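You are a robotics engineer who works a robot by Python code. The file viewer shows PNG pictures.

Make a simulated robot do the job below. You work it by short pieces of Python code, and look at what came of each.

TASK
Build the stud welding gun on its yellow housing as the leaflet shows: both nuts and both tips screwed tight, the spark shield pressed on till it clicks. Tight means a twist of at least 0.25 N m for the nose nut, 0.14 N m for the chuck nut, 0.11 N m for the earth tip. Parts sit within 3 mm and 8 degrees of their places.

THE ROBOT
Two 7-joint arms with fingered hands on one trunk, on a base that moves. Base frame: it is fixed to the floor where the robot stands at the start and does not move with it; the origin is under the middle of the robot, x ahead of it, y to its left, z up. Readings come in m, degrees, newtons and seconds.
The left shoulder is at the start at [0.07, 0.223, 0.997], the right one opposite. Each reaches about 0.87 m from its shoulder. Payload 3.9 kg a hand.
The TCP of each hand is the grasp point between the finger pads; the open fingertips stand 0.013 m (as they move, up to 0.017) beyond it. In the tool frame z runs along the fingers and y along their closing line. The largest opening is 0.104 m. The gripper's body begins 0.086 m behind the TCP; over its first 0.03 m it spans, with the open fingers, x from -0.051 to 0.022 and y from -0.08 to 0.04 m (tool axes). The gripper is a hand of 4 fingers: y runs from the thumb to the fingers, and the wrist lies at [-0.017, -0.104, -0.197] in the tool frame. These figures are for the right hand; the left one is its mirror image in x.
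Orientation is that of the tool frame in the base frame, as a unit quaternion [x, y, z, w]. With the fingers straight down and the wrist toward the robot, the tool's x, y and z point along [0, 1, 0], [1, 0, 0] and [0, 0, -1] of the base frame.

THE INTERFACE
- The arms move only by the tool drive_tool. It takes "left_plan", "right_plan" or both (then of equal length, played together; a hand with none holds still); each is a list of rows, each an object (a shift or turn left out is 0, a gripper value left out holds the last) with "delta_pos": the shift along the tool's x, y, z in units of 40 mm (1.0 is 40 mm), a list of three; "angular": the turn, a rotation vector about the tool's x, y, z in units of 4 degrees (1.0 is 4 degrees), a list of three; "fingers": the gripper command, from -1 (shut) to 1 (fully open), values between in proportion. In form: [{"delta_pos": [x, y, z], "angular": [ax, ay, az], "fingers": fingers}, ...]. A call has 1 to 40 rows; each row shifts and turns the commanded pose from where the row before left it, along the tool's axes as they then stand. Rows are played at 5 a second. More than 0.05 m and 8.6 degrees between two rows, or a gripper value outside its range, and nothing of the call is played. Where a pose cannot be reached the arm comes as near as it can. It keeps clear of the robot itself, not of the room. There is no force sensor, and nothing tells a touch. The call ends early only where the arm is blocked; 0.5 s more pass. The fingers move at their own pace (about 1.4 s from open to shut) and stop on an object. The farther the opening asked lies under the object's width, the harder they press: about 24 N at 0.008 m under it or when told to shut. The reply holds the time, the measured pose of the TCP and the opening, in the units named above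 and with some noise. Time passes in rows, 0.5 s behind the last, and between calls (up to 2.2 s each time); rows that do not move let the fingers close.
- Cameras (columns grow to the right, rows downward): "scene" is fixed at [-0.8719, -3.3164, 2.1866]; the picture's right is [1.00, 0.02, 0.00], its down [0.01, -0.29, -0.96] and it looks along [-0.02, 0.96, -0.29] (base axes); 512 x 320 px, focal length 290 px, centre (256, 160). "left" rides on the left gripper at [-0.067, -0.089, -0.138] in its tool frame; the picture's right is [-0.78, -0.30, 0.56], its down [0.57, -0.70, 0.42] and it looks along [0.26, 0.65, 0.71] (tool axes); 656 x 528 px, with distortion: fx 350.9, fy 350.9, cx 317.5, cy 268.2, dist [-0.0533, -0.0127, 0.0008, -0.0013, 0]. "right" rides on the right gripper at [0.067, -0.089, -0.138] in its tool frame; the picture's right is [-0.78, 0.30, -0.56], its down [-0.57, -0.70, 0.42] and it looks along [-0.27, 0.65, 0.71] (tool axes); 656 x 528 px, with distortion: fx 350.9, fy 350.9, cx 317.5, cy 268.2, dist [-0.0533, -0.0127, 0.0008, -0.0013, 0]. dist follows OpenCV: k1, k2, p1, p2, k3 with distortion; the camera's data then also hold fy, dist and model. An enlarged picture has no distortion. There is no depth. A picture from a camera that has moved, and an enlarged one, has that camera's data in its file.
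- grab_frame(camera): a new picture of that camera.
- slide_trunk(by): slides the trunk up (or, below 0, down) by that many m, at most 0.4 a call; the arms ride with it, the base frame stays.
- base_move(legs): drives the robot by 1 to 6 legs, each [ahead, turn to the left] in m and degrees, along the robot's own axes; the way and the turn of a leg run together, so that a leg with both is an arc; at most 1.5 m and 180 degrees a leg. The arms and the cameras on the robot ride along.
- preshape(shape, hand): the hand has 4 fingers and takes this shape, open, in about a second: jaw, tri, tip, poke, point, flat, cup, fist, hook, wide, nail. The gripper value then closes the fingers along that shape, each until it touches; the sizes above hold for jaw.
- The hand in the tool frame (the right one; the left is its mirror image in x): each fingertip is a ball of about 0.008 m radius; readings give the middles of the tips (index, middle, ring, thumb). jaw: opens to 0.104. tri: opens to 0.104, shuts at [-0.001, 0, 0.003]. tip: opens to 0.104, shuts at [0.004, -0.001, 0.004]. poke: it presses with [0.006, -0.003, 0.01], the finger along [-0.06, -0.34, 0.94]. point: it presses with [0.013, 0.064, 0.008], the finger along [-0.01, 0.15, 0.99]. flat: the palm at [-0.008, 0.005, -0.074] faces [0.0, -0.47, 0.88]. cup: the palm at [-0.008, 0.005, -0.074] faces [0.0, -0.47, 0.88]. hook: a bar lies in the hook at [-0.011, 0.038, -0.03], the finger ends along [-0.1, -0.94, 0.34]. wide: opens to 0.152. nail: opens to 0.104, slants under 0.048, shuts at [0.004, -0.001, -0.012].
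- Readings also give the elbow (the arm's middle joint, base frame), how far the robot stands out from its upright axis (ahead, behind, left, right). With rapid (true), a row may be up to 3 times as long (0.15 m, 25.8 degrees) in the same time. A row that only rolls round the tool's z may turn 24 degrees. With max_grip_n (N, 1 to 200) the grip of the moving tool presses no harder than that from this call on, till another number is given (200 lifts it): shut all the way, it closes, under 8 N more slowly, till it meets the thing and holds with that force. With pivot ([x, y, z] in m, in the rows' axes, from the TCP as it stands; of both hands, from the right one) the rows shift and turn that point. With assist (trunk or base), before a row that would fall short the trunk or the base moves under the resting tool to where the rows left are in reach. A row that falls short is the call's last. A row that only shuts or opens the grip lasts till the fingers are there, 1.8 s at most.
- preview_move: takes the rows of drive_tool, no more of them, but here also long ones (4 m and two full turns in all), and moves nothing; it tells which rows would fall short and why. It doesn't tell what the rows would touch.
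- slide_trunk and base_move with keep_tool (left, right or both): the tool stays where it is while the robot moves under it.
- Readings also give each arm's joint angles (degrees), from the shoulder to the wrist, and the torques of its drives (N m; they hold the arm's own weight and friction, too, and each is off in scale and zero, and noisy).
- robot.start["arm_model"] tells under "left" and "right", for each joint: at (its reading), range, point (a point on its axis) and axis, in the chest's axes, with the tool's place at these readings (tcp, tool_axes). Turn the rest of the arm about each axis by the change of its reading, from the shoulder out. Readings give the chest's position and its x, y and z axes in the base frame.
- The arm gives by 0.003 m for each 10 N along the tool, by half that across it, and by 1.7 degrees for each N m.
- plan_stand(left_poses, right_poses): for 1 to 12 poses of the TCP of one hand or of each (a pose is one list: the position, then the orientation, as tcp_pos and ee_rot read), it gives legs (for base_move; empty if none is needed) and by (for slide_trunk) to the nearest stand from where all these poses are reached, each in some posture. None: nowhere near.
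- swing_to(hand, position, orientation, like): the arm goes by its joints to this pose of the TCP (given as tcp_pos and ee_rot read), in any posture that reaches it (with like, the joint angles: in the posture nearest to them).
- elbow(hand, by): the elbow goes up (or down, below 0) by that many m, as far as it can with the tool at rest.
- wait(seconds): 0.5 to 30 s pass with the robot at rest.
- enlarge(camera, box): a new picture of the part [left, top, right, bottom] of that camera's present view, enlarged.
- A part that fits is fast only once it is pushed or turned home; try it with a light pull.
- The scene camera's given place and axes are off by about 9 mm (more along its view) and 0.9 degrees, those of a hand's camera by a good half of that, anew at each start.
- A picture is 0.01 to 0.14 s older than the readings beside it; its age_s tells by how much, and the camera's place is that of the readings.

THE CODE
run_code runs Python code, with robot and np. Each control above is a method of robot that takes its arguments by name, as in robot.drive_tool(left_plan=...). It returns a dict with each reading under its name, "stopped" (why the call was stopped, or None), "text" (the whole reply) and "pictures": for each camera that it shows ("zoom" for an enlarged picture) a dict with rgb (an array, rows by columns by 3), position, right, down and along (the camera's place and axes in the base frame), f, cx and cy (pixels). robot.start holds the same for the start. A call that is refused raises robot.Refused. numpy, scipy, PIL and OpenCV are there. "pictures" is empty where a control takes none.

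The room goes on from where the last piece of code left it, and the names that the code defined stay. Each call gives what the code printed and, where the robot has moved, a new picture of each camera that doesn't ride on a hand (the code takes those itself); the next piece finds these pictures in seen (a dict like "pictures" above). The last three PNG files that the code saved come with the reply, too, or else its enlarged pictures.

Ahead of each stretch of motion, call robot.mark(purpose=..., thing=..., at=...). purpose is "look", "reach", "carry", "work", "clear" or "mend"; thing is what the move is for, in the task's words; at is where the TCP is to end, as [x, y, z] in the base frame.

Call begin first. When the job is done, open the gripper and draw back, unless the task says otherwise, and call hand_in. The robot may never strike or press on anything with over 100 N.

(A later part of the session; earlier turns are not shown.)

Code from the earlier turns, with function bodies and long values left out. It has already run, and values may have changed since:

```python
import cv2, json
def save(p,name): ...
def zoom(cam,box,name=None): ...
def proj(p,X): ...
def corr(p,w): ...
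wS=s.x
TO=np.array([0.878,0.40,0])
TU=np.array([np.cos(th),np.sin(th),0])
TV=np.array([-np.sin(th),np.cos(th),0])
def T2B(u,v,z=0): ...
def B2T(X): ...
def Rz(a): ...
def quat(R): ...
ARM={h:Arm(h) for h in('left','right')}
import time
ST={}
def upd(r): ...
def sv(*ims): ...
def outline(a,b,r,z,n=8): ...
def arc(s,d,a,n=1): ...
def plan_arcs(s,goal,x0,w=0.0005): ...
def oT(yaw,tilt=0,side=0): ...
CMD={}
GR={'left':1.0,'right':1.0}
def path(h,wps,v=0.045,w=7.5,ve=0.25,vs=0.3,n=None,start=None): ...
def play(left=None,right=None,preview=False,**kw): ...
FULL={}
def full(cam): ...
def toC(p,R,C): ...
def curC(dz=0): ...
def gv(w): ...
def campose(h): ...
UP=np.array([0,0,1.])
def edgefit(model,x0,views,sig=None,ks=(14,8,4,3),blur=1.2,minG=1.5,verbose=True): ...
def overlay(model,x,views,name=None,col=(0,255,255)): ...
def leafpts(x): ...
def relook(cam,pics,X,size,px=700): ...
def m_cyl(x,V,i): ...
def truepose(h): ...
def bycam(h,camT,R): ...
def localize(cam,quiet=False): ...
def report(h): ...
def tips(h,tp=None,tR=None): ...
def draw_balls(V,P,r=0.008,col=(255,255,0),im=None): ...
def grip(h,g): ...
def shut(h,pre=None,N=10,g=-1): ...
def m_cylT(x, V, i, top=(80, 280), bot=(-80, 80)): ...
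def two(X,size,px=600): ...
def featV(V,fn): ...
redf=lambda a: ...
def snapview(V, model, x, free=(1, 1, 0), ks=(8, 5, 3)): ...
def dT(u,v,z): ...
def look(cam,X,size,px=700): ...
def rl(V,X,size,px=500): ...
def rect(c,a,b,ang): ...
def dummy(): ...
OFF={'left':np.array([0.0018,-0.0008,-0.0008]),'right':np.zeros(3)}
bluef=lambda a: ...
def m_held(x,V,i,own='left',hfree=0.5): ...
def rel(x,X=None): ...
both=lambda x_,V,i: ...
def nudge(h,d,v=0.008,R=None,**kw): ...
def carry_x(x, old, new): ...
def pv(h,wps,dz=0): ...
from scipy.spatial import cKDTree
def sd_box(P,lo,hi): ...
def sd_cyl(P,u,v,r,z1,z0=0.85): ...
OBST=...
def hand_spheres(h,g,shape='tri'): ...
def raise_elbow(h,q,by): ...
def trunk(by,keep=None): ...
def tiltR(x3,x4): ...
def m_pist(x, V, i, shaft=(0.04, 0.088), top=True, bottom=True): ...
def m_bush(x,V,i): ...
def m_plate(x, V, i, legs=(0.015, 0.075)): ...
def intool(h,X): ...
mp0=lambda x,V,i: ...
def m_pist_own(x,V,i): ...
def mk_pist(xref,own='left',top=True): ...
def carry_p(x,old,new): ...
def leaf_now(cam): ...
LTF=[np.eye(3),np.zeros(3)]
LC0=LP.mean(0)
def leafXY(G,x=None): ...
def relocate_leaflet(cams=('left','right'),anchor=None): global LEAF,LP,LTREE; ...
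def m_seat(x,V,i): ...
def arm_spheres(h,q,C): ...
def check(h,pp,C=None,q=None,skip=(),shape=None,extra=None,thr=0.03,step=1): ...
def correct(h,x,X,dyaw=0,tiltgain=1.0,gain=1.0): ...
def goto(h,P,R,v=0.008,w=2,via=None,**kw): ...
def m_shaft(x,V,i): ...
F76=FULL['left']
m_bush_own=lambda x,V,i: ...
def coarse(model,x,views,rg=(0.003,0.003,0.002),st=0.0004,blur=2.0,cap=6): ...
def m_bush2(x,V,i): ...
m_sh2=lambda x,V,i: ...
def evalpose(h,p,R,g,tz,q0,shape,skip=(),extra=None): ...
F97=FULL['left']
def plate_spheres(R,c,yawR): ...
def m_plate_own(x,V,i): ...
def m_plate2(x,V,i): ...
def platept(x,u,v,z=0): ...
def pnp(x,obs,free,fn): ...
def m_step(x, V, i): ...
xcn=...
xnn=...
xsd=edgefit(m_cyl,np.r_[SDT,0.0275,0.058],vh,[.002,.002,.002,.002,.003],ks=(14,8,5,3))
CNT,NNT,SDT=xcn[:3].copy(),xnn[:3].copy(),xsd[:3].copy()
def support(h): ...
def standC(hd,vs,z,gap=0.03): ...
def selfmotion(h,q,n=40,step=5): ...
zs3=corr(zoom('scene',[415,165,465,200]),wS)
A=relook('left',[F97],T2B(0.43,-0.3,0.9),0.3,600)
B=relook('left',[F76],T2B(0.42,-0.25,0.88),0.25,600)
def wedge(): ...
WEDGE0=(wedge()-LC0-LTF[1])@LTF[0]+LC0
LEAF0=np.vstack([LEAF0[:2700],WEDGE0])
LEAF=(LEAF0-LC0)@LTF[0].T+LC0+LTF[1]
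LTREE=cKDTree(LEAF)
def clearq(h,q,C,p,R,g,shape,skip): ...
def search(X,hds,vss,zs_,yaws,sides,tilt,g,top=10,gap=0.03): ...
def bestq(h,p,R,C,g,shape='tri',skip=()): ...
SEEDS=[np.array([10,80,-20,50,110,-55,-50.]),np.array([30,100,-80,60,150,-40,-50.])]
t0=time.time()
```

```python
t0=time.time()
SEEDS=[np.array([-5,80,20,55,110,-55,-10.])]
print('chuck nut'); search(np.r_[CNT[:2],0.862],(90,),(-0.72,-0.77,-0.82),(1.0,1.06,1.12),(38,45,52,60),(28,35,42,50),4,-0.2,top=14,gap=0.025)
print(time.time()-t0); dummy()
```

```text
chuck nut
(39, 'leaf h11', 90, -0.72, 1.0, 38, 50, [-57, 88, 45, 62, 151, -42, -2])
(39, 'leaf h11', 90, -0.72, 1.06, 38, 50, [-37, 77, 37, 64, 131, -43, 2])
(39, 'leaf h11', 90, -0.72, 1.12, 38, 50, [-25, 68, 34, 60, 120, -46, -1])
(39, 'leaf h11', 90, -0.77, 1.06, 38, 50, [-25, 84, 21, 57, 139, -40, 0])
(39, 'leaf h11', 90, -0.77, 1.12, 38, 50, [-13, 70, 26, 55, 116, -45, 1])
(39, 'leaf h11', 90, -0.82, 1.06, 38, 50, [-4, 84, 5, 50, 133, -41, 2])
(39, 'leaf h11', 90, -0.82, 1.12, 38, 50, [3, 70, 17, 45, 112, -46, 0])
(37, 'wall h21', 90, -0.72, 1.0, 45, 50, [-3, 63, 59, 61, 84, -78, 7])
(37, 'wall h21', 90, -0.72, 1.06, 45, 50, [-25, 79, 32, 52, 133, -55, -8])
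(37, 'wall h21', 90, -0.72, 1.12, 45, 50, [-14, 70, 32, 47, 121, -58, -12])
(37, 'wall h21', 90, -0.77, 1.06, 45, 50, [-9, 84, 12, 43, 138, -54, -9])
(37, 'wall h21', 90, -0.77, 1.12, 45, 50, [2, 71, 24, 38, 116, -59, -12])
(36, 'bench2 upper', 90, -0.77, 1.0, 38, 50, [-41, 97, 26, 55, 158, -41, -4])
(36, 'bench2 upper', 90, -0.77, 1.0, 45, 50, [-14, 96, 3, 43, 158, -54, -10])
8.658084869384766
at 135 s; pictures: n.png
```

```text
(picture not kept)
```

```python
CB=standC(90,-0.76,curC()[0][2],0.027); print(B2T(CB[0]))
def fromC(p,R,C): return C[0]+C[1]@p,C[1]@R
preB=(T2B(0.45,-0.70,1.275),oT(70,8)); PRr=fromC(*toC(*preB,CB),curC()); print(B2T(PRr[0]))
p0=CMD['left'][0]
pl=path('left',[(p0+UP*0.075,),(p0+dT(10,0,115),oT(-10,10)),(T2B(0.27,-0.31,1.19),oT(-21,28),gv(0.06))],v=0.035)
q=check('left',pl,thr=0.03)
pr=path('right',[(T2B(0.1,-0.76,1.17),oT(30,25),0.6),(T2B(-0.15,-0.95,1.26),oT(-10,12)),PRr+(gv(0.08),)])
q=check('right',pr,thr=0.06)
pl=path('left',[(p0+UP*0.075,),(p0+dT(10,0,115),oT(-10,10)),(T2B(0.27,-0.31,1.19),oT(-21,28),gv(0.06))],v=0.035,n=len(pr)-3)
r=play(pl,pr,preview=True)
Cn=standC(90,-0.76,1.10,0.027)
for X,R in((np.r_[SDT[:2],0.893],oT(70,8)),(np.r_[NNT[:2],0.873],oT(85,8)),(np.r_[CNT[:2],0.862],oT(45,4,38))):
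    for by in(0.001,-0.06,-0.12):
        q1=raise_elbow('right',q,by); q1=check('right',path('right',[(X+UP*0.08,R),(X,R)],start=(preB[0]-UP*0.307,preB[1])),Cn,q1,thr=0.045,skip=('shield','nose','cnut','table','rib'),shape='tri')
dummy()
```

```text
[-0.267  -0.83    1.4085]
[-0.45578082 -1.03513987  1.2749153 ]
left 12 rows; ik True jmargin 7 q [  6.  73. -34. 136.  -6. -57.  80.] elb [-0.02  0.09  1.31] {'housing': (13, 0, 'hand12'), 'thread': (15, 0, 'hand12'), 'shaft': (20, 0, 'hand19'), 'bush2': (17, 0, 'hand12'), 'legR': (18, 0, 'hand17'), 'plate': (6, 0, 'hand12')}
right 22 rows; ik False jmargin 1 q [  62.  146. -103.   78.  163.  -56.  -60.] elb [-0.52 -0.7   1.56] {}
22 every row is in reach
left fingertips at the last pose, as now bent (base frame): [[1.125, 0.023, 1.208], [1.136, 0.042, 1.208], [1.146, 0.062, 1.21], [1.061, 0.073, 1.166]]
right fingertips at the last pose, as now bent (base frame): [[0.313, -0.59, 1.281], [0.296, -0.606, 1.28], [0.277, -0.62, 1.284], [0.229, -0.507, 1.266]]
right 8 rows; ik False jmargin 1 q [  80.  128. -118.   65.  163.  -41.  -61.] elb [ 0.22 -0.82  1.2 ] {'wall': (39, 4, 'hand10'), 'sill': (34, 4, 'hand22')}
right 8 rows; ik False jmargin 1 q [  80.  128. -118.   65.  163.  -41.  -61.] elb [ 0.22 -0.82  1.2 ] {'wall': (39, 4, 'hand10'), 'sill': (34, 4, 'hand22')}
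right 8 rows; ik False jmargin 1 q [  80.  128. -118.   65.  163.  -41.  -61.] elb [ 0.22 -0.82  1.2 ] {'wall': (39, 4, 'hand10'), 'sill': (34, 4, 'hand22')}
right 10 rows; ik False jmargin 1 q [ 112.  115. -146.   55.  163.  -46.  -69.] elb [ 0.23 -0.75  1.18] {'leaflet': (13, 9, 'fore'), 'wall': (44, 6, 'hand21'), 'sill': (20, 6, 'wrist')}
right 10 rows; ik False jmargin 1 q [ 112.  115. -146.   55.  163.  -46.  -69.] elb [ 0.23 -0.75  1.18] {'leaflet': (13, 9, 'fore'), 'wall': (44, 6, 'hand21'), 'sill': (20, 6, 'wrist')}
right 10 rows; ik False jmargin 1 q [ 112.  115. -146.   55.  163.  -46.  -69.] elb [ 0.23 -0.75  1.18] {'leaflet': (13, 9, 'fore'), 'wall': (44, 6, 'hand21'), 'sill': (20, 6, 'wrist')}
right 13 rows; ik False jmargin 1 q [ 114.  118. -146.   67.  163.  -29.  -17.] elb [ 0.23 -0.77  1.18] {'leaflet': (-15, 6, 'hand25'), 'wall': (43, 9, 'hand21')}
right 13 rows; ik False jmargin 1 q [ 114.  118. -146.   67.  163.  -29.  -17.] elb [ 0.23 -0.77  1.18] {'leaflet': (-15, 6, 'hand25'), 'wall': (43, 9, 'hand21')}
right 13 rows; ik False jmargin 1 q [ 114.  118. -146.   67.  163.  -29.  -17.] elb [ 0.23 -0.77  1.18] {'leaflet': (-15, 6, 'hand25'), 'wall': (43, 9, 'hand21')}
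at 135 s; pictures: scene, n.png
```

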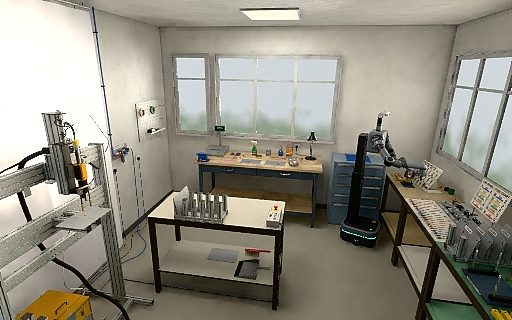

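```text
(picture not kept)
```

```python
qn,ok=ARM['right'].ik(*toC(np.r_[NNT[:2],0.873],oT(85,8),Cn),np.array([-16,78,33,52,103,-65,-49.]))
qpre=check('right',path('right',[(np.r_[NNT[:2],0.96],oT(85,8)),(preB[0]-UP*0.307,preB[1])],start=(np.r_[NNT[:2],0.873],oT(85,8))),Cn,qn,thr=0.045,skip=('shield','nose','cnut','table','rib'),shape='tri')
pl=path('left',[(p0+UP*0.075,),(p0+dT(10,0,115),oT(-10,10)),(T2B(0.27,-0.31,1.19),oT(-21,28),gv(0.06))],v=0.035)
pr=path('right',[(T2B(0.05,-0.84,1.25),oT(25,20))],n=len(pl)); check('right',pr,thr=0.06)
r=play(pl,pr,preview=True)
if 'every row' in r['text']:
    play(pl,pr)
    robot.mark(purpose='reach',thing='spark shield, nose nut and chuck nut behind the leaflet',at=SDT.round(3).tolist())
    r=upd(robot.swing_to(hand='right',position=PRr[0].tolist(),orientation=quat(PRr[1]),like=qpre.tolist())); CMD['right']=[PRr[0].copy(),PRr[1]]
    print(ST['time'],ST['right_joint angles'],B2T(ST['right_elbow']),(np.array(ST['right_tcp_pos'])-PRr[0])*1000,ST['stands out'])
dummy()
```

```text
right 10 rows; ik True jmargin 4 q [-62.  42.  81. 107.  97. -71. -24.] elb [ 0.13 -1.    1.04] {'leaflet': (25, 1, 'fore'), 'wall': (44, 0, 'hand21'), 'sill': (16, 2, 'wrist')}
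right 12 rows; ik True jmargin 1 q [ -1. 113.  -7. 107. 163. -36. -66.] elb [-0.4  -0.81  1.52] {}
12 every row is in reach
left fingertips at the last pose, as now bent (base frame): [[1.125, 0.024, 1.208], [1.136, 0.043, 1.208], [1.146, 0.063, 1.21], [1.061, 0.074, 1.166]]
right fingertips at the last pose, as now bent (base frame): [[0.848, -0.411, 1.268], [0.855, -0.433, 1.268], [0.861, -0.456, 1.271], [0.743, -0.454, 1.229]]
left t 139.0 T [ 0.268  -0.3054  1.1908] err mm [-1.3  4.8  0.8] deg [-0.15 -0.09 -0.02] open 0.0612 q [4.7, 73.4, -33.6, 136.4, -6.7, -56.3, 81.0] elb [-0.03  0.1   1.32]
right t 139.0 T [ 0.0502 -0.8411  1.2494] err mm [ 0.  -1.1 -0.6] deg [ 0.1  -0.14 -0.06] open 0.1038 q [-19.1, 101.8, 16.2, 109.5, 142.9, -38.4, -52.7] elb [-0.42 -0.82  1.47]
141.5 [-51.8, 40.3, 82.9, 106.9, 89.8, -79.8, -23.6] [-0.59482614 -0.64114487  1.3072    ] [-0.39905 -0.00425  0.5847 ] [0.585, 0.237, 0.569, 0.783]
at 142 s; pictures: scene, n.png
```

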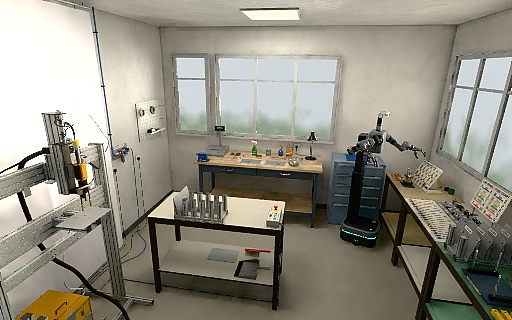

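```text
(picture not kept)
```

```python
gB=np.r_[CB[0][:2],81-0.8]; s0=np.array(ST['robot x, y, heading'])
legs=plan_arcs(s0,gB,[-0.09,135,-0.5,-24])
r=upd(robot.base_move(legs=[legs[0].round(3).tolist()])); s1=np.array(r['robot x, y, heading']); print(arc(s0,*legs[0]),s1,r['time'],B2T(np.r_[s1[:2],0]))
def resync():
    for h in('left','right'):
        p,R=campose(h); CMD[h]=[(p+np.array(ST[h+'_tcp_pos']))/2,R]; OFF[h]=np.zeros(3)
resync(); save(FULL['right'],'r.png')
legs=plan_arcs(s1,gB,[-0.1,0,-0.4,-24])
```

```text
[[-8.20000e-02  1.34722e+02]
 [-4.74000e-01 -2.40220e+01]] [array([0.039, 0.032]), array([0.018, 0.106])] [ 0.48444661 -0.37801333 80.19999993]
[array([4.66288504e-01, 9.23541973e-02, 1.04221506e+02])] [4.690e-01 9.750e-02 1.012e+02] 147.4 [-0.35664311 -0.36275742  0.        ]
[[ -0.078  -1.103]
 [ -0.401 -19.897]] [array([0.051, 0.085]), array([0.018, 0.176])] [ 0.48444664 -0.37801332 80.19999788]
at 147 s; pictures: scene, r.png
```

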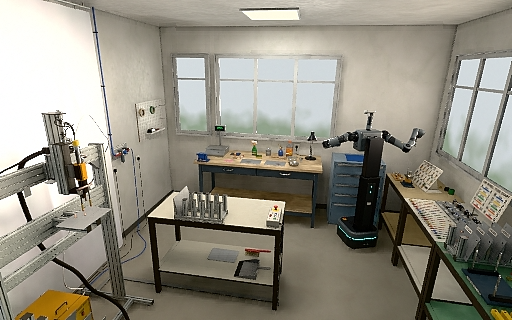

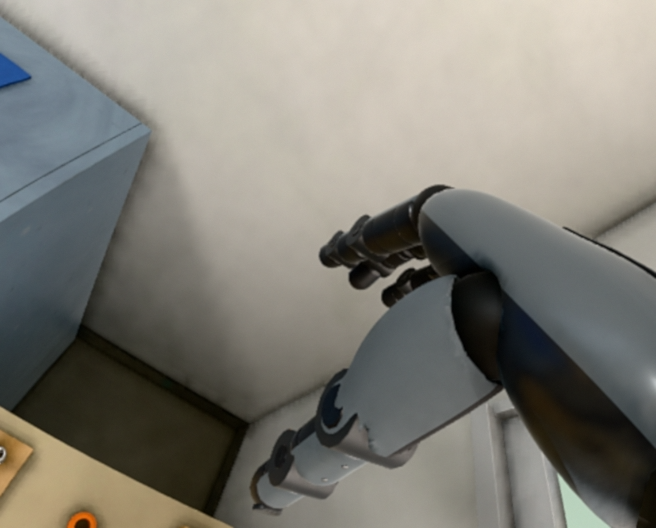

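```python
def basegap(s):
    o=outline(.238,.23,.1,0)@Rz(s[2]).T+np.array([s[0],s[1],0]); t=np.array([B2T(p) for p in o])
    return ((-0.008+0.016*t[:,1])-t[:,0]).min(), -0.008-t[:,1].max()
gB=np.r_[T2B(-0.276,-0.83)[:2],80.2]
legs=plan_arcs(s1,gB,[-0.26,-10,-0.22,-11])
r=upd(robot.base_move(legs=[legs[0].round(3).tolist()])); s2=np.array(r['robot x, y, heading']); print(arc(s1,*legs[0]),s2,r['time'],B2T(np.r_[s2[:2],0]))
d=np.linalg.norm(gB[:2]-s2[:2])
for a in(gB[2]-s2[2],gB[2]-s2[2]+2,gB[2]-s2[2]-2):
    P=arc(s2,-d,a,20); print(round(a,1),np.min([basegap(p) for p in P],0).round(3),B2T(np.r_[P[-1][:2],0]).round(3),P[-1][2])
resync(); save(FULL['right'],'r.png')
```

```text
[[ -0.254 -11.002]
 [ -0.223  -9.998]] [array([0.022, 0.094]), array([0.018, 0.355])] [ 0.47555742 -0.37660541 80.19999952]
[array([ 0.49418301, -0.15484884, 90.19786286])] [ 0.4901 -0.1486 90.6   ] 149.8 [-0.29730436 -0.60252675  0.        ]
-10.4 [0.022 0.349] [-0.28 -0.83  0.  ] 80.2
-8.4 [0.018 0.349] [-0.276 -0.83   0.   ] 82.2
-12.4 [0.024 0.349] [-0.284 -0.83   0.   ] 78.2
at 150 s; pictures: scene, r.png
```

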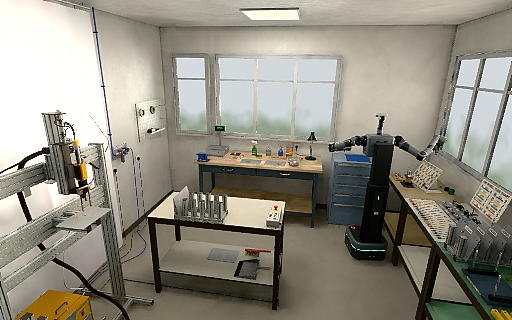

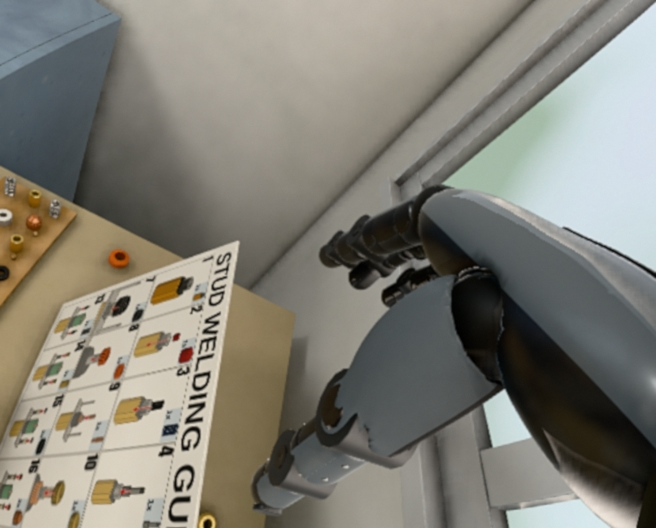

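```python
r=upd(robot.base_move(legs=[[-0.228,-10.0]])); s3=np.array(r['robot x, y, heading']); print(s3,r['time'],B2T(np.r_[s3[:2],0]),basegap(s3))
upd(robot.preshape(shape='tri',hand='right')); GR['right']=1.0; resync()
print('right',B2T(CMD['right'][0]),'shoulder',B2T(curC()[0]+curC()[1]@[.07,-.223,0]),'left',B2T(CMD['left'][0]))
for f_ in(0.5,0.8,1):
    check('right',[(CMD['right'][0]-UP*0.3*f_,CMD['right'][1],1)],curC(-0.3*f_),thr=0.08)
check('left',[(CMD['left'][0]-UP*0.3,CMD['left'][1],0)],curC(-0.3),thr=0.1)
save(full('right'),'r.png'); sv(('z1.png',cv2.resize(zoom('scene',[370,140,490,215])['rgb'],None,fx=1.6,fy=1.6,interpolation=cv2.INTER_CUBIC)))
```

```text
[ 0.4695 -0.3776 80.2   ] 152.1 [-0.28182725 -0.83192993  0.        ] (np.float64(0.03020640296398026), np.float64(0.58413804845741))
right [ 0.43938967 -0.71021194  1.27524059] shoulder [-0.05495934 -0.76214278  1.408886  ] left [-0.49883489 -0.29307692  1.19032642]
right 1 rows; ik True jmargin 14 q [-52.  40.  83. 107.  90. -80. -24.] elb [ 0.12 -0.98  1.16] {'leaflet': (71, 0, 'hand0')}
right 1 rows; ik True jmargin 14 q [-52.  40.  83. 107.  90. -80. -24.] elb [ 0.12 -0.98  1.07] {'leaflet': (76, 0, 'hand2'), 'bench2': (73, 0, 'upper')}
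right 1 rows; ik True jmargin 14 q [-52.  40.  83. 107.  90. -80. -24.] elb [ 0.12 -0.98  1.01] {'bench2': (13, 0, 'upper')}
left 1 rows; ik True jmargin 7 q [  4.  74. -33. 137.  -7. -56.  81.] elb [-0.77 -0.71  1.01] {}
at 153 s; pictures: scene, r.png, z1.png
```

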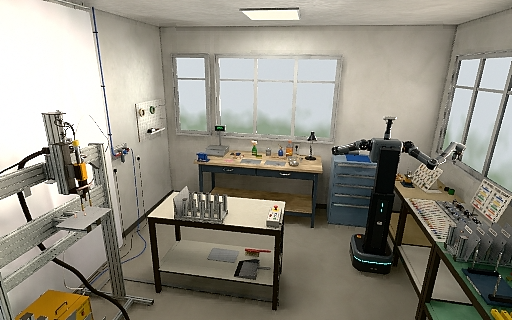

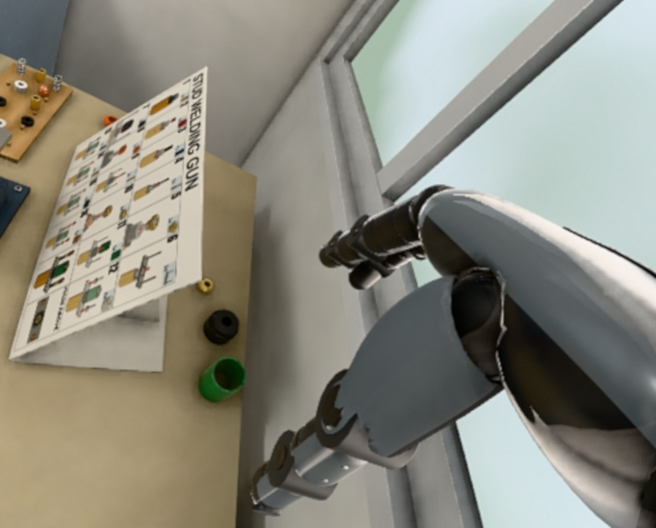

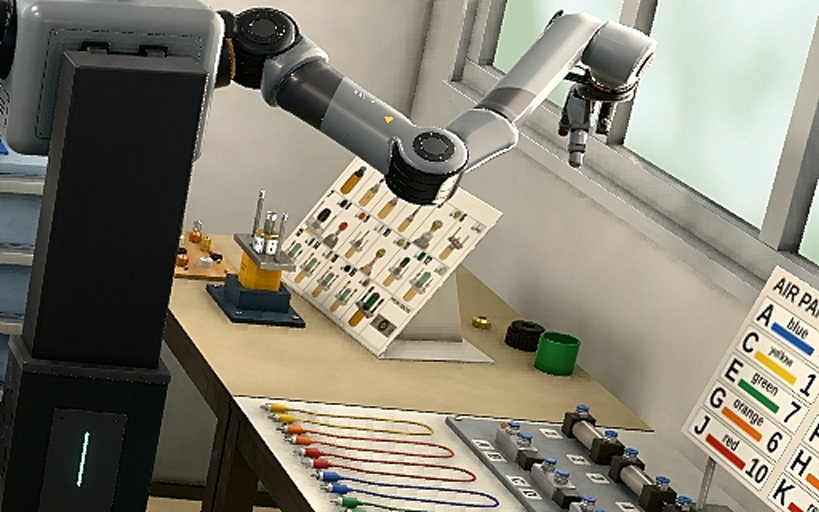

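```python
OBST['bench2']=('b',(-0.01,-2,0),(0.61,-0.82,0.885)); OBST['panel2']=('b',(0.26,-2,0),(0.61,-0.85,0.93))
localize('right'); report('right')
S1,S2,S3=T2B(0.40,-0.755,0),T2B(0.25,-0.70,0),T2B(0.345,-0.665,0)
TZ=-0.29; Cn=curC(TZ); st=(CMD['right'][0]+UP*TZ,CMD['right'][1]); GR['right']=gv(0.074); sk=('table','rib')
for yaw in(55,70):
    R=oT(yaw); G=np.r_[SDT[:2],0.896]; print('shield',yaw)
    q=check('right',path('right',[(G+dT(-20,-20,50),R),(G+UP*0.035,R),(G,R)],start=st),Cn,thr=0.04,skip=sk+('shield',))
    qS=check('right',path('right',[(G+dT(-5,-5,12),),(S1+UP*0.91+dT(10,10,0),),(S1+UP*0.896,)],start=(G,R)),Cn,q,thr=0.04,skip=sk+('shield',))
OBST0=dict(OBST); OBST['shield']=('c',0.40,-0.755,0.028,0.906)
for yaw,tilt,side in((85,8,0),(80,6,-6),(75,6,8),(65,6,10)):
    R2=oT(yaw,tilt,side); G2=np.r_[NNT[:2],0.873]; print('nose',yaw,tilt,side)
    q=check('right',path('right',[(S1+UP*0.935,),(T2B(0.51,-0.62,0.925),R2),(G2+UP*0.035,),(G2,)],start=(S1+UP*0.896,R)),Cn,qS,thr=0.04,skip=sk+('nose','shield'))
    qN=check('right',path('right',[(G2+dT(0,-5,12),),(T2B(0.51,-0.62,0.89),),(T2B(0.40,-0.665,0.89),),(S2+UP*0.885+dT(15,5,0),),(S2+UP*0.873,)],start=(G2,R2)),Cn,q,thr=0.04,skip=sk+('nose',))
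OBST.update(OBST0); GR['right']=1; dummy()
```

```text
loc r153.0 216 rms 0.35 [ 0.37 -0.95 -0.3 ] [-0.004 -0.036  0.002]
right true-cmd mm [ 0.2 -0.2 -0.9] deg [-0.   -0.04  0.  ]
shield 55
right 8 rows; ik True jmargin 14 q [-36.  68.  50.  75.  77. -62.  -8.] elb [ 0.21 -0.86  1.05] {'leaflet': (24, 5, 'wrist'), 'wall': (33, 5, 'hand10'), 'nose': (22, 7, 'hand0')}
right 8 rows; ik True jmargin 4 q [-62.  27.  71. 120.  78. -69. -10.] elb [ 0.06 -1.02  1.02] {'leaflet': (25, 0, 'wrist'), 'wall': (38, 0, 'hand10'), 'nose': (28, 0, 'hand0'), 'bench2': (19, 7, 'hand11'), 'panel2': (39, 7, 'hand12')}
shield 70
right 8 rows; ik True jmargin 15 q [-32.  71.  50.  65.  88. -68. -31.] elb [ 0.22 -0.84  1.06] {'wall': (35, 5, 'hand21'), 'sill': (34, 5, 'hand24'), 'nose': (15, 7, 'hand0')}
right 8 rows; ik True jmargin 6 q [-60.  31.  74. 113.  89. -74. -28.] elb [ 0.07 -1.02  1.02] {'wall': (39, 0, 'hand21'), 'nose': (23, 0, 'hand0'), 'bench2': (13, 7, 'hand11'), 'panel2': (33, 7, 'hand12')}
nose 85 8 0
right 12 rows; ik True jmargin 5 q [ -2.  77.  28.  42.  98. -68. -55.] elb [ 0.23 -0.75  1.06] {'leaflet': (19, 9, 'fore'), 'sill': (19, 9, 'wrist'), 'bench2': (20, 0, 'hand11'), 'cnut': (21, 11, 'hand0'), 'panel2': (33, 0, 'hand12')}
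right 13 rows; ik True jmargin 1 q [-65.  11.  66. 141.  94. -68. -36.] elb [-0.03 -1.04  1.  ] {'leaflet': (27, 0, 'fore'), 'sill': (29, 0, 'wrist'), 'shield': (-5, 7, 'hand12'), 'cnut': (29, 0, 'hand0')}
nose 80 6 -6
right 12 rows; ik True jmargin 4 q [-17.  74.  33.  60.  91. -58. -40.] elb [ 0.23 -0.79  1.06] {'leaflet': (0, 9, 'fore'), 'bench2': (20, 0, 'hand11'), 'cnut': (23, 11, 'hand0'), 'panel2': (33, 0, 'hand12')}
right 13 rows; ik False jmargin 1 q [-65.  10.  64. 143.  84. -65. -32.] elb [-0.03 -1.04  1.  ] {'leaflet': (9, 0, 'fore'), 'shield': (-1, 7, 'hand12'), 'cnut': (30, 0, 'hand0')}
nose 75 6 8
right 12 rows; ik True jmargin 5 q [  2.  78.  24.  37.  97. -69. -45.] elb [ 0.23 -0.73  1.07] {'leaflet': (18, 9, 'fore'), 'wall': (30, 9, 'hand21'), 'sill': (14, 9, 'wrist'), 'bench2': (20, 0, 'hand11'), 'cnut': (26, 11, 'hand0'), 'panel2': (33, 0, 'hand12')}
right 13 rows; ik True jmargin 1 q [-65.  12.  66. 140.  92. -68. -24.] elb [-0.02 -1.04  1.  ] {'leaflet': (26, 0, 'fore'), 'wall': (30, 0, 'hand21'), 'sill': (24, 0, 'wrist'), 'shield': (-1, 7, 'hand12'), 'cnut': (33, 0, 'hand0')}
nose 65 6 10
right 12 rows; ik True jmargin 5 q [-11.  75.  31.  51.  94. -61. -28.] elb [ 0.23 -0.77  1.06] {'leaflet': (17, 9, 'fore'), 'wall': (28, 9, 'hand21'), 'sill': (30, 9, 'wrist'), 'bench2': (20, 0, 'hand11'), 'cnut': (33, 11, 'hand0'), 'panel2': (33, 0, 'hand12')}
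right 13 rows; ik True jmargin 1 q [-65.   9.  64. 143.  86. -65. -14.] elb [-0.04 -1.04  1.  ] {'leaflet': (26, 0, 'fore'), 'wall': (28, 0, 'hand21'), 'sill': (39, 0, 'wrist'), 'shield': (6, 7, 'hand12'), 'cnut': (39, 0, 'hand0')}
at 153 s; pictures: n.png
```

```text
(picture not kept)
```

```python
S1,S2,S3=T2B(0.48,-0.76,0),T2B(0.335,-0.70,0),T2B(0.425,-0.655,0)
def brief(): return {n:(round(v[0]*1000),v[2]) for n,v in check.res.items() if v[0]<0.035 and n not in('bench2','panel2')},check.ok,round(check.mm)
for TZ in(-0.29,-0.34):
    Cn=curC(TZ); st=(CMD['right'][0]+UP*TZ,CMD['right'][1]); GR['right']=gv(0.074); OBST.update(OBST0)
    R=oT(66); G=np.r_[SDT[:2],0.896]
    q=check('right',path('right',[(G+dT(-20,-20,45),R),(G+UP*0.032,R),(G,R),(G+dT(-5,-5,12),),(S1+UP*0.91+dT(10,10,0),),(S1+UP*0.896,)],start=st),Cn,thr=None,skip=sk+('shield',)); print(TZ,'shield',brief(),q.round()); qS=q
    OBST['shield']=('c',0.48,-0.76,0.028,0.906); out=[]
    for yaw in(70,78,86,94):
      for tilt in(6,12):
        for side in(-10,0,10):
            R2=oT(yaw,tilt,side); G2=np.r_[NNT[:2],0.8735]
            q=check('right',path('right',[(S1+UP*0.935,),(T2B(0.53,-0.62,0.915),R2),(G2+UP*0.033,),(G2,)],start=(S1+UP*0.896,R)),Cn,qS,thr=None,skip=sk+('nose','shield'))
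            if check.ok and q[3]>30: out.append((min(check.res[k][0] for k in('leaflet','wall','sill')),yaw,tilt,side,brief(),q.round()))
    out.sort(key=lambda t:-t[0])
    for o in out[:4]: print(o[1:])
OBST.update(OBST0); GR['right']=1; dummy()
```

```text
-0.29 shield ({'wall': (34, 'hand21'), 'nose': (24, 'hand0')}, True, 12) [-54.  42.  73.  94.  87. -75. -32.]
(70, 12, 10, ({'wall': (31, 'hand21'), 'sill': (30, 'wrist'), 'cnut': (31, 'hand0')}, True, 10), array([ -9.,  71.,  38.,  49.,  94., -64., -38.]))
(94, 12, -10, ({'leaflet': (27, 'fore'), 'sill': (34, 'wrist'), 'cnut': (19, 'hand0')}, True, 10), array([-11.,  71.,  39.,  53.,  95., -65., -64.]))
(78, 12, 0, ({'leaflet': (25, 'fore'), 'cnut': (26, 'hand0')}, True, 10), array([-13.,  70.,  38.,  56.,  92., -61., -44.]))
(86, 12, 0, ({'leaflet': (33, 'fore'), 'sill': (21, 'wrist'), 'cnut': (22, 'hand0')}, True, 10), array([ -3.,  74.,  34.,  43.,  96., -69., -58.]))
-0.34 shield ({'nose': (20, 'hand0')}, True, 10) [-56.  45.  79.  94.  89. -80. -29.]
(70, 12, 10, ({'wall': (31, 'hand21'), 'sill': (30, 'wrist'), 'cnut': (31, 'hand0')}, True, 9), array([-14.,  76.,  39.,  52.,  98., -65., -34.]))
(94, 12, -10, ({'leaflet': (29, 'fore'), 'sill': (34, 'wrist'), 'cnut': (19, 'hand0')}, True, 9), array([-15.,  76.,  41.,  55.,  99., -66., -60.]))
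(78, 12, 0, ({'leaflet': (26, 'fore'), 'cnut': (26, 'hand0')}, True, 9), array([-18.,  75.,  41.,  58.,  96., -62., -40.]))
(86, 12, 0, ({'sill': (21, 'wrist'), 'cnut': (22, 'hand0')}, True, 9), array([ -8.,  79.,  35.,  46., 101., -70., -54.]))
at 153 s; pictures: n.png
```

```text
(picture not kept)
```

```python
import inspect
pr=full('right'); ps_=full('scene') if 'scene' in FULL else robot.grab_frame(camera='scene')['pictures']['scene']
sv(('a.png',pr['rgb']))
z=zoom('scene',[330,90,490,190]); sv(('b.png',z['rgb']))
```

```text
at 153 s; pictures: a.png, b.png
```

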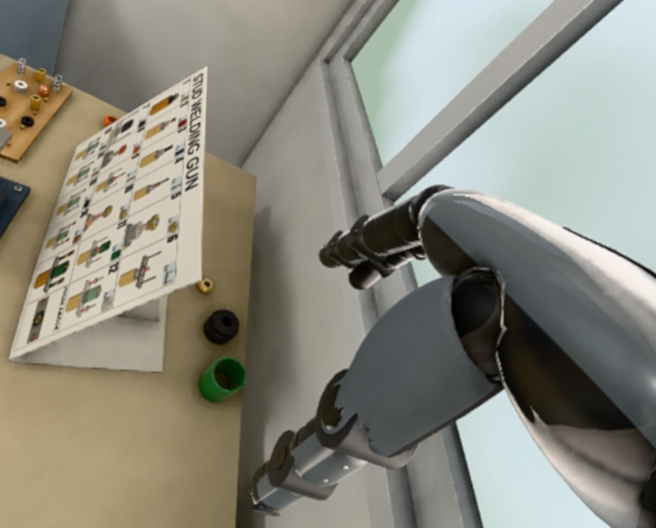

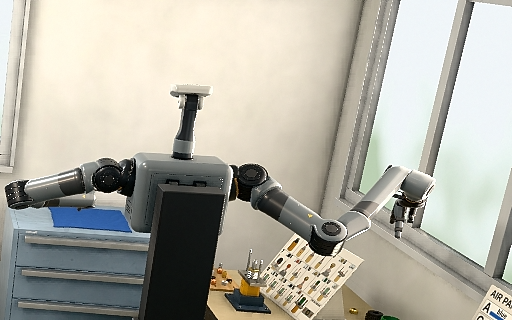

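```python
def cyl_sph(r,z0,z1,n=8):
    # spheres (tool frame) for a held upright cylinder, tool z from z0 to z1
    return np.array([((r-0.006)*np.cos(a),(r-0.006)*np.sin(a),z,0.006) for a in np.linspace(0,2*np.pi,n,endpoint=False) for z in (z0+0.006,z1-0.006)])
S1=T2B(0.48,-0.76); S2=T2B(0.335,-0.70); S3=T2B(0.425,-0.655)
def simseq(dz,verbose=True):
    C=curC(dz); O0=dict(OBST); st=(CMD['right'][0]+[0,0,dz],CMD['right'][1]); q=np.array(ST['right_joint angles']); g0=GR['right']
    def seg(name,wps,skip=(),extra=None,shape='tri'):
        nonlocal st,q
        pp=path('right',wps,start=st,v=0.02,w=4); q=check('right',pp,C,q,skip=skip,extra=extra,thr=None,shape=shape); st=pp[-1][:2]; GR['right']=pp[-1][2]; print(name,brief(),q.round())
    P=np.r_[SDT[:2],0.896]; R=oT(66)
    seg('to shield',[(P+dT(-20,-20,45),R,gv(0.074)),(P+dT(0,0,30),R),(P,R)],skip=('shield',))
    seg('carry',[(P+dT(0,0,12),R,gv(0.056)),(S1+[0,0,0.91],oT(60)),(S1+[0,0,0.896],oT(60))],skip=('shield',))
    OBST['shield']=('c',0.48,-0.76,0.028,0.906)
    P=np.r_[NNT[:2],0.8735]; R=oT(70,12,10)
    seg('to nose',[(S1+[0,0,0.935],oT(60),gv(0.074)),(T2B(0.53,-0.62,0.925),R),(P+dT(0,0,33),R),(P,R)],skip=('nose',))
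    seg('carry',[(P+dT(0,0,12),R,gv(0.056)),(T2B(0.51,-0.62,0.90),R),(T2B(0.40,-0.665,0.90),R),(S2+[0,0,0.885],oT(60,12,10)),(S2+[0,0,0.8735],oT(60,12,10))],skip=('nose',))
    OBST['nose']=('c',0.335,-0.70,0.028,0.887)
    P=np.r_[CNT[:2],0.862]; R=oT(45,4,38)
    seg('to cnut',[(S2+[0,0,0.925],oT(60,12,10),gv(0.074)),(T2B(0.45,-0.65,0.93),oT(60,8,25),gv(0.046)),(T2B(0.525,-0.55,0.91),R),(P+dT(0,-15,20),R),(P,R)],skip=('cnut',))
    seg('carry',[(P+dT(0,-5,10),R,gv(0.028)),(T2B(0.525,-0.55,0.885),R),(T2B(0.47,-0.64,0.885),R),(S3+[0,0,0.872],R),(S3+[0,0,0.862],R)],skip=('cnut',))
    OBST.clear(); OBST.update(O0); GR['right']=g0
for dz in(-0.26,-0.30,-0.34):
    print(dz); simseq(dz)
```

```text
-0.26
to shield ({'table': (32, 'hand0'), 'wall': (34, 'hand21'), 'nose': (17, 'hand0')}, True, 14) [-30.  67.  47.  67.  82. -65. -27.]
carry ({'table': (32, 'hand0'), 'wall': (34, 'hand21'), 'nose': (21, 'hand0')}, True, 11) [-54.  39.  69.  96.  82. -69. -26.]
to nose ({'leaflet': (33, 'fore'), 'table': (0, 'hand11'), 'wall': (31, 'hand21'), 'sill': (29, 'wrist'), 'shield': (1, 'hand11'), 'cnut': (31, 'hand0')}, True, 10) [ -5.  69.  37.  46.  92. -63. -42.]
carry ({'table': (2, 'hand11'), 'wall': (31, 'hand21'), 'cnut': (34, 'hand0')}, True, 6) [-59.  15.  63. 127.  85. -57. -19.]
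to cnut ({'leaflet': (4, 'fore'), 'table': (-5, 'hand4'), 'wall': (32, 'hand21'), 'nose': (-1, 'hand11')}, True, 5) [  2.  66.  28.  44.  95. -56.  -8.]
carry ({'leaflet': (6, 'fore'), 'table': (-6, 'hand4'), 'wall': (32, 'hand21'), 'nose': (35, 'hand12'), 'shield': (-2, 'hand22')}, True, 16) [-49.  38.  61.  92. 105. -61.  -8.]
-0.3
to shield ({'table': (32, 'hand0'), 'wall': (34, 'hand21'), 'nose': (17, 'hand0')}, True, 14) [-34.  71.  51.  68.  85. -67. -25.]
carry ({'table': (32, 'hand0'), 'wall': (34, 'hand21'), 'nose': (21, 'hand0')}, True, 10) [-56.  41.  74.  97.  84. -73. -24.]
to nose ({'table': (0, 'hand11'), 'wall': (31, 'hand21'), 'sill': (29, 'wrist'), 'shield': (1, 'hand11'), 'cnut': (31, 'hand0')}, True, 9) [-10.  72.  38.  50.  95. -64. -37.]
carry ({'table': (2, 'hand11'), 'wall': (31, 'hand21'), 'cnut': (34, 'hand0')}, True, 6) [-60.  17.  68. 129.  88. -61. -16.]
to cnut ({'leaflet': (12, 'fore'), 'table': (-5, 'hand4'), 'wall': (32, 'hand21'), 'nose': (-1, 'hand11')}, True, 4) [ -3.  70.  28.  50.  98. -56.  -2.]
carry ({'leaflet': (13, 'fore'), 'table': (-6, 'hand4'), 'wall': (32, 'hand21'), 'nose': (35, 'hand12'), 'shield': (-2, 'hand22')}, True, 13) [-53.  40.  64.  95. 106. -62.  -4.]
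-0.34
to shield ({'table': (32, 'hand0'), 'wall': (34, 'hand21'), 'nose': (17, 'hand0')}, True, 14) [-37.  74.  55.  68.  88. -69. -23.]
carry ({'table': (32, 'hand0'), 'wall': (34, 'hand21'), 'nose': (21, 'hand0')}, True, 9) [-56.  44.  78.  97.  85. -77. -22.]
to nose ({'table': (0, 'hand11'), 'wall': (31, 'hand21'), 'sill': (29, 'wrist'), 'shield': (1, 'hand11'), 'cnut': (31, 'hand0')}, True, 8) [-14.  76.  39.  52.  98. -65. -34.]
carry ({'table': (2, 'hand11'), 'wall': (31, 'hand21'), 'cnut': (34, 'hand0')}, True, 6) [-60.  19.  74. 130.  91. -65. -12.]
to cnut ({'leaflet': (18, 'fore'), 'table': (-5, 'hand4'), 'wall': (32, 'hand21'), 'nose': (-1, 'hand11')}, True, 4) [ -7.  75.  28.  54. 102. -56.   2.]
carry ({'leaflet': (19, 'fore'), 'table': (-6, 'hand4'), 'wall': (32, 'hand21'), 'nose': (35, 'hand12'), 'shield': (-2, 'hand22')}, True, 10) [-55.  41.  68.  97. 108. -64.  -0.]
at 153 s; pictures: none, as the robot has not moved
```

```python
check('left',[(CMD['left'][0]+[0,0,-0.34],CMD['left'][1],GR['left'])],curC(-0.34),thr=0.1)
check('right',[(CMD['right'][0]+[0,0,-0.34],CMD['right'][1],GR['right'])],curC(-0.34),thr=0.06)
P=np.r_[SDT[:2],0.896]
robot.mark(purpose='reach',thing='spark shield',at=P.tolist())
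trunk(-0.33)
pp=path('right',[(P+dT(-25,-40,45),oT(67,2),gv(0.08)),(P+dT(0,0,32),oT(66),gv(0.076))],v=0.035)
check('right',pp,thr=0.04)
if check.ok and min(v[0] for v in check.res.values())>0.004: play(right=pp)
```

```text
left 1 rows; ik True jmargin 7 q [  4.  74. -33. 137.  -7. -56.  81.] elb [-0.77 -0.71  0.97] {}
right 1 rows; ik True jmargin 14 q [-52.  40.  83. 107.  90. -80. -24.] elb [ 0.12 -0.98  0.97] {'table': (53, 0, 'upper'), 'bench2': (18, 0, 'upper'), 'panel2': (50, 0, 'fore')}
left t 157.8 [ 1.4  1.  -0.4] [4.5, 72.8, -33.8, 136.1, -7.3, -56.3, 80.8] [-0.77 -0.71  0.98]
right t 157.8 [ 0.9  1.  -0.5] [-51.6, 40.3, 82.6, 106.9, 89.7, -79.9, -24.3] [ 0.12 -0.98  0.98]
chest [0.4724, -0.3756, 1.0821]
right 8 rows; ik True jmargin 15 q [-37.  75.  57.  67.  87. -72. -23.] elb [ 0.22 -0.84  1.05] {'wall': (34, 7, 'hand21'), 'sill': (39, 7, 'hand24'), 'nose': (35, 7, 'hand0'), 'shield': (16, 6, 'hand4'), 'bench2': (34, 0, 'upper')}
right t 159.9 T [ 0.5562 -0.5729  0.9275] err mm [ 2.9  3.4 -0.5] deg [-0.04  0.25  0.01] open 0.0747 q [-33.1, 75.0, 56.8, 66.0, 84.4, -73.7, -23.3] elb [ 0.22 -0.84  1.04]
at 160 s; pictures: scene
```

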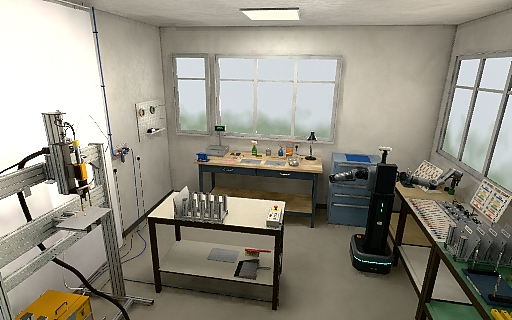

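```python
robot_d=localize('right')
tp,tR=report('right')
V=look('right',SDT-[0,0,0.02],0.16,800)
im=draw_balls(V,tips('right'),0.008)
for P_,_ in m_cyl(xsd,V,0):
    for u in proj(V,P_): cv2.circle(im,(int(u[0]),int(u[1])),2,(0,255,255),-1)
sv(('a.png',full('right')['rgb']),('b.png',im))
```

```text
leaflet not in view
right true-cmd mm [ 1.2  1.6 -1. ] deg [0.08 0.12 0.06]
at 160 s; pictures: a.png, b.png
```

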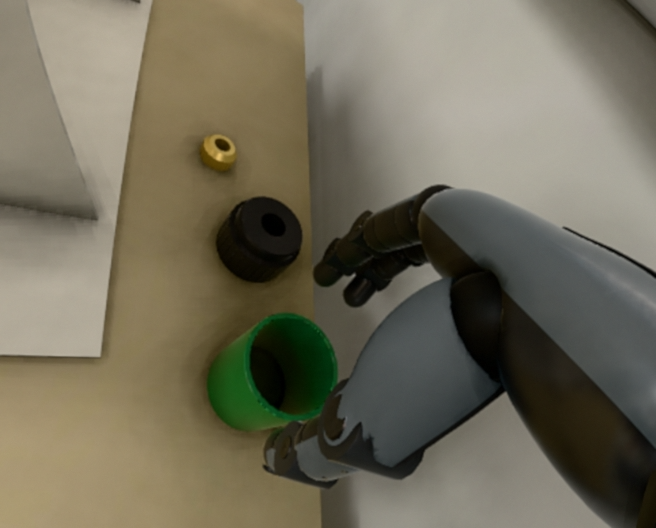

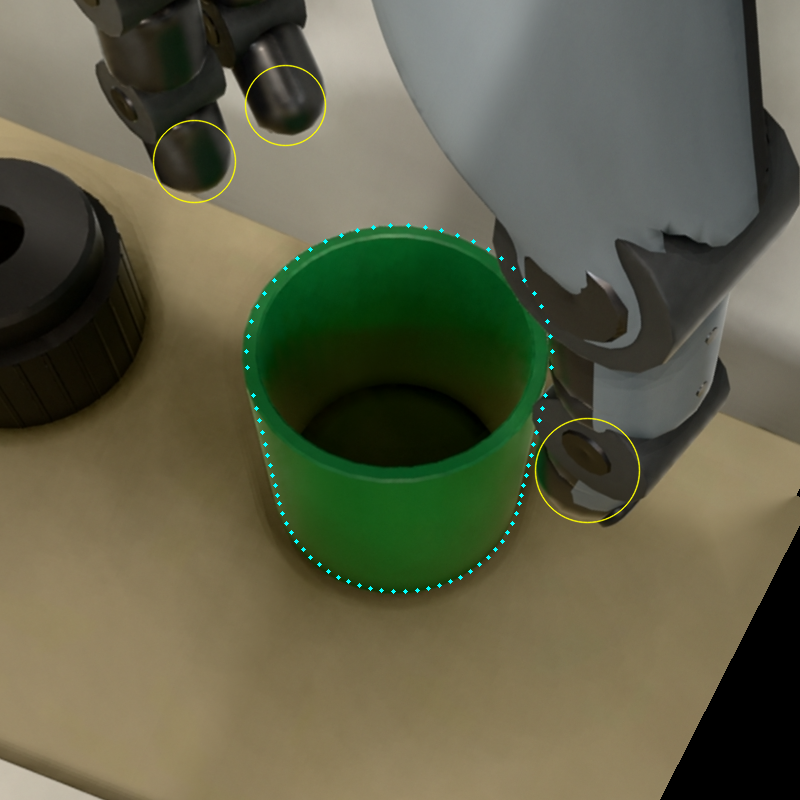

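```python
Vs=V
xs2=edgefit(m_cyl,xsd,[V],sig=[.003,.003,1e-4,.001,.001],ks=(8,4,3)); print(B2T(xs2[:3]),xs2[3:],intool('right',xs2[:3])*1000)
Vn=look('right',NNT-[0,0,0.015],0.08,600); Vc=look('right',CNT-[0,0,0.007],0.05,600)
xn2=edgefit(m_step,xnn,[Vn],sig=[.003,.003,1e-4,0,0,.001,.001,0,.001,.001],ks=(10,5,3)); print(B2T(xn2[:3]),xn2[5:]*1000)
xc2=edgefit(m_step,xcn,[Vc],sig=[.003,.003,1e-4,0,0,.001,.001,0,.001,.001],ks=(14,8,4,3)); print(B2T(xc2[:3]),xc2[5:]*1000)
g=lambda im:(255*(im/255.)**0.6).astype(np.uint8)
sv(('a.png',np.hstack([g(Vn['rgb']),Vc['rgb']])),('b.png',np.hstack([overlay(m_step,xn2,[Vn]),overlay(m_step,xc2,[Vc])])))
```

```text
fit inliers 0.71 med px 0.19
[ 0.55328515 -0.57594204  0.90593171] [0.02804565 0.05432632] [ 0.83300773 -1.56938658 21.11401448]
fit inliers 0.60 med px 0.13
[ 0.54986836 -0.47610728  0.88677631] [23.37221995 27.92749493 11.         38.32616052  9.50726776]
fit inliers 0.33 med px 0.13
[ 0.51268404 -0.40067875  0.86581243] [10.81335274 14.12727859  5.         12.43128821  6.43052094]
at 160 s; pictures: a.png, b.png
```

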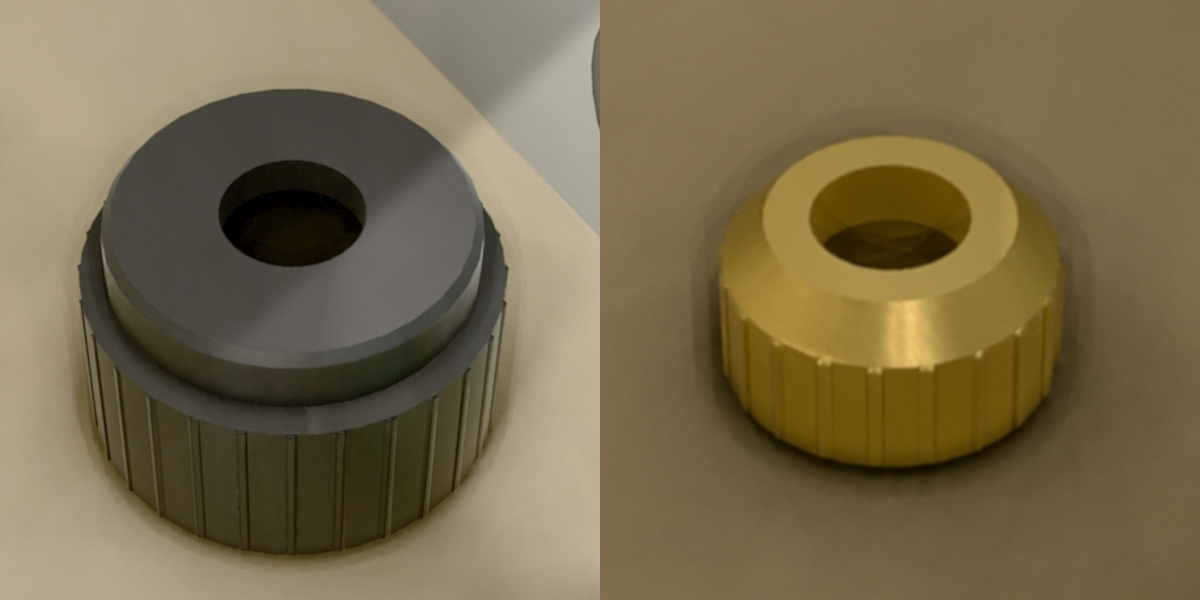

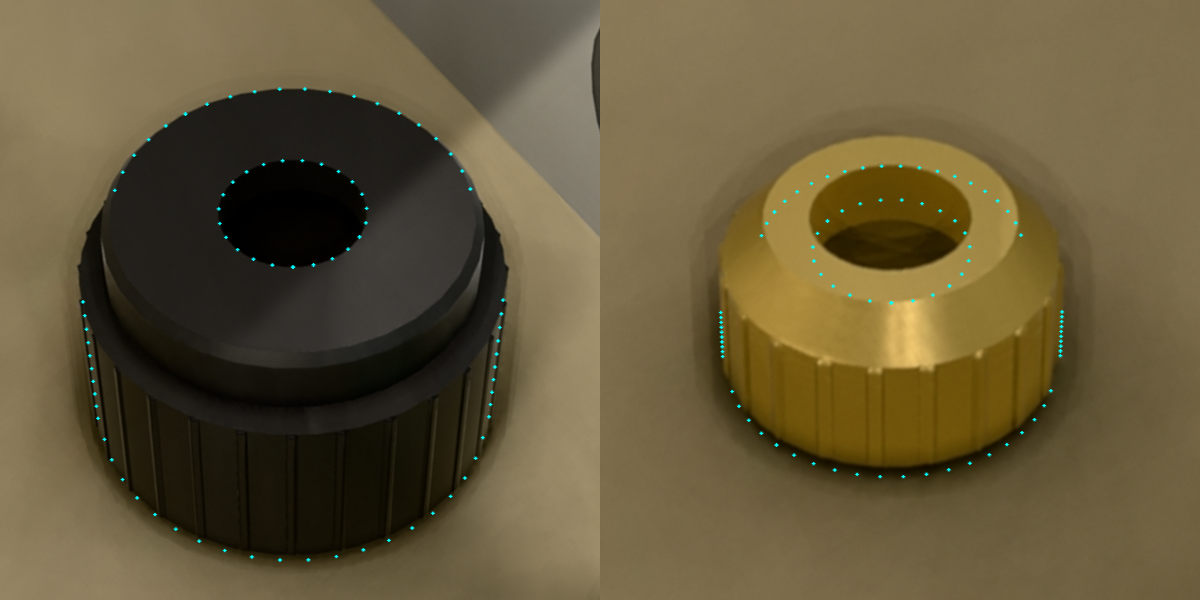

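```python
R=CMD['right'][1]; P=CMD['right'][0]+R@np.array([0.0008,-0.0016-0.001,0.0211+0.010])
robot.mark(purpose='reach',thing='spark shield',at=P.tolist())
shut('right',path('right',[(P,R,gv(0.072))],v=0.014),N=8)
print(ST['right_opening'])
V=look('right',SDT-[0,0,0.02],0.12,600); sv(('a.png',draw_balls(V,tips('right'),0.008)))
```

```text
right t 162.9 T [ 0.5534 -0.5776  0.8943] err mm [ 1.5  0.8 -2.6] deg [0.03 0.11 0.01] open 0.0484 q [-34.3, 71.9, 54.5, 68.2, 84.7, -70.1, -23.7] elb [ 0.22 -0.85  1.03]
tips [[9.6, 31.9, 4.8], [-11.3, 32.6, 4.1], [-30.7, -6.8, -58.2], [-0.9, -32.8, 2.4]]
0.0484
at 163 s; pictures: scene, a.png
```

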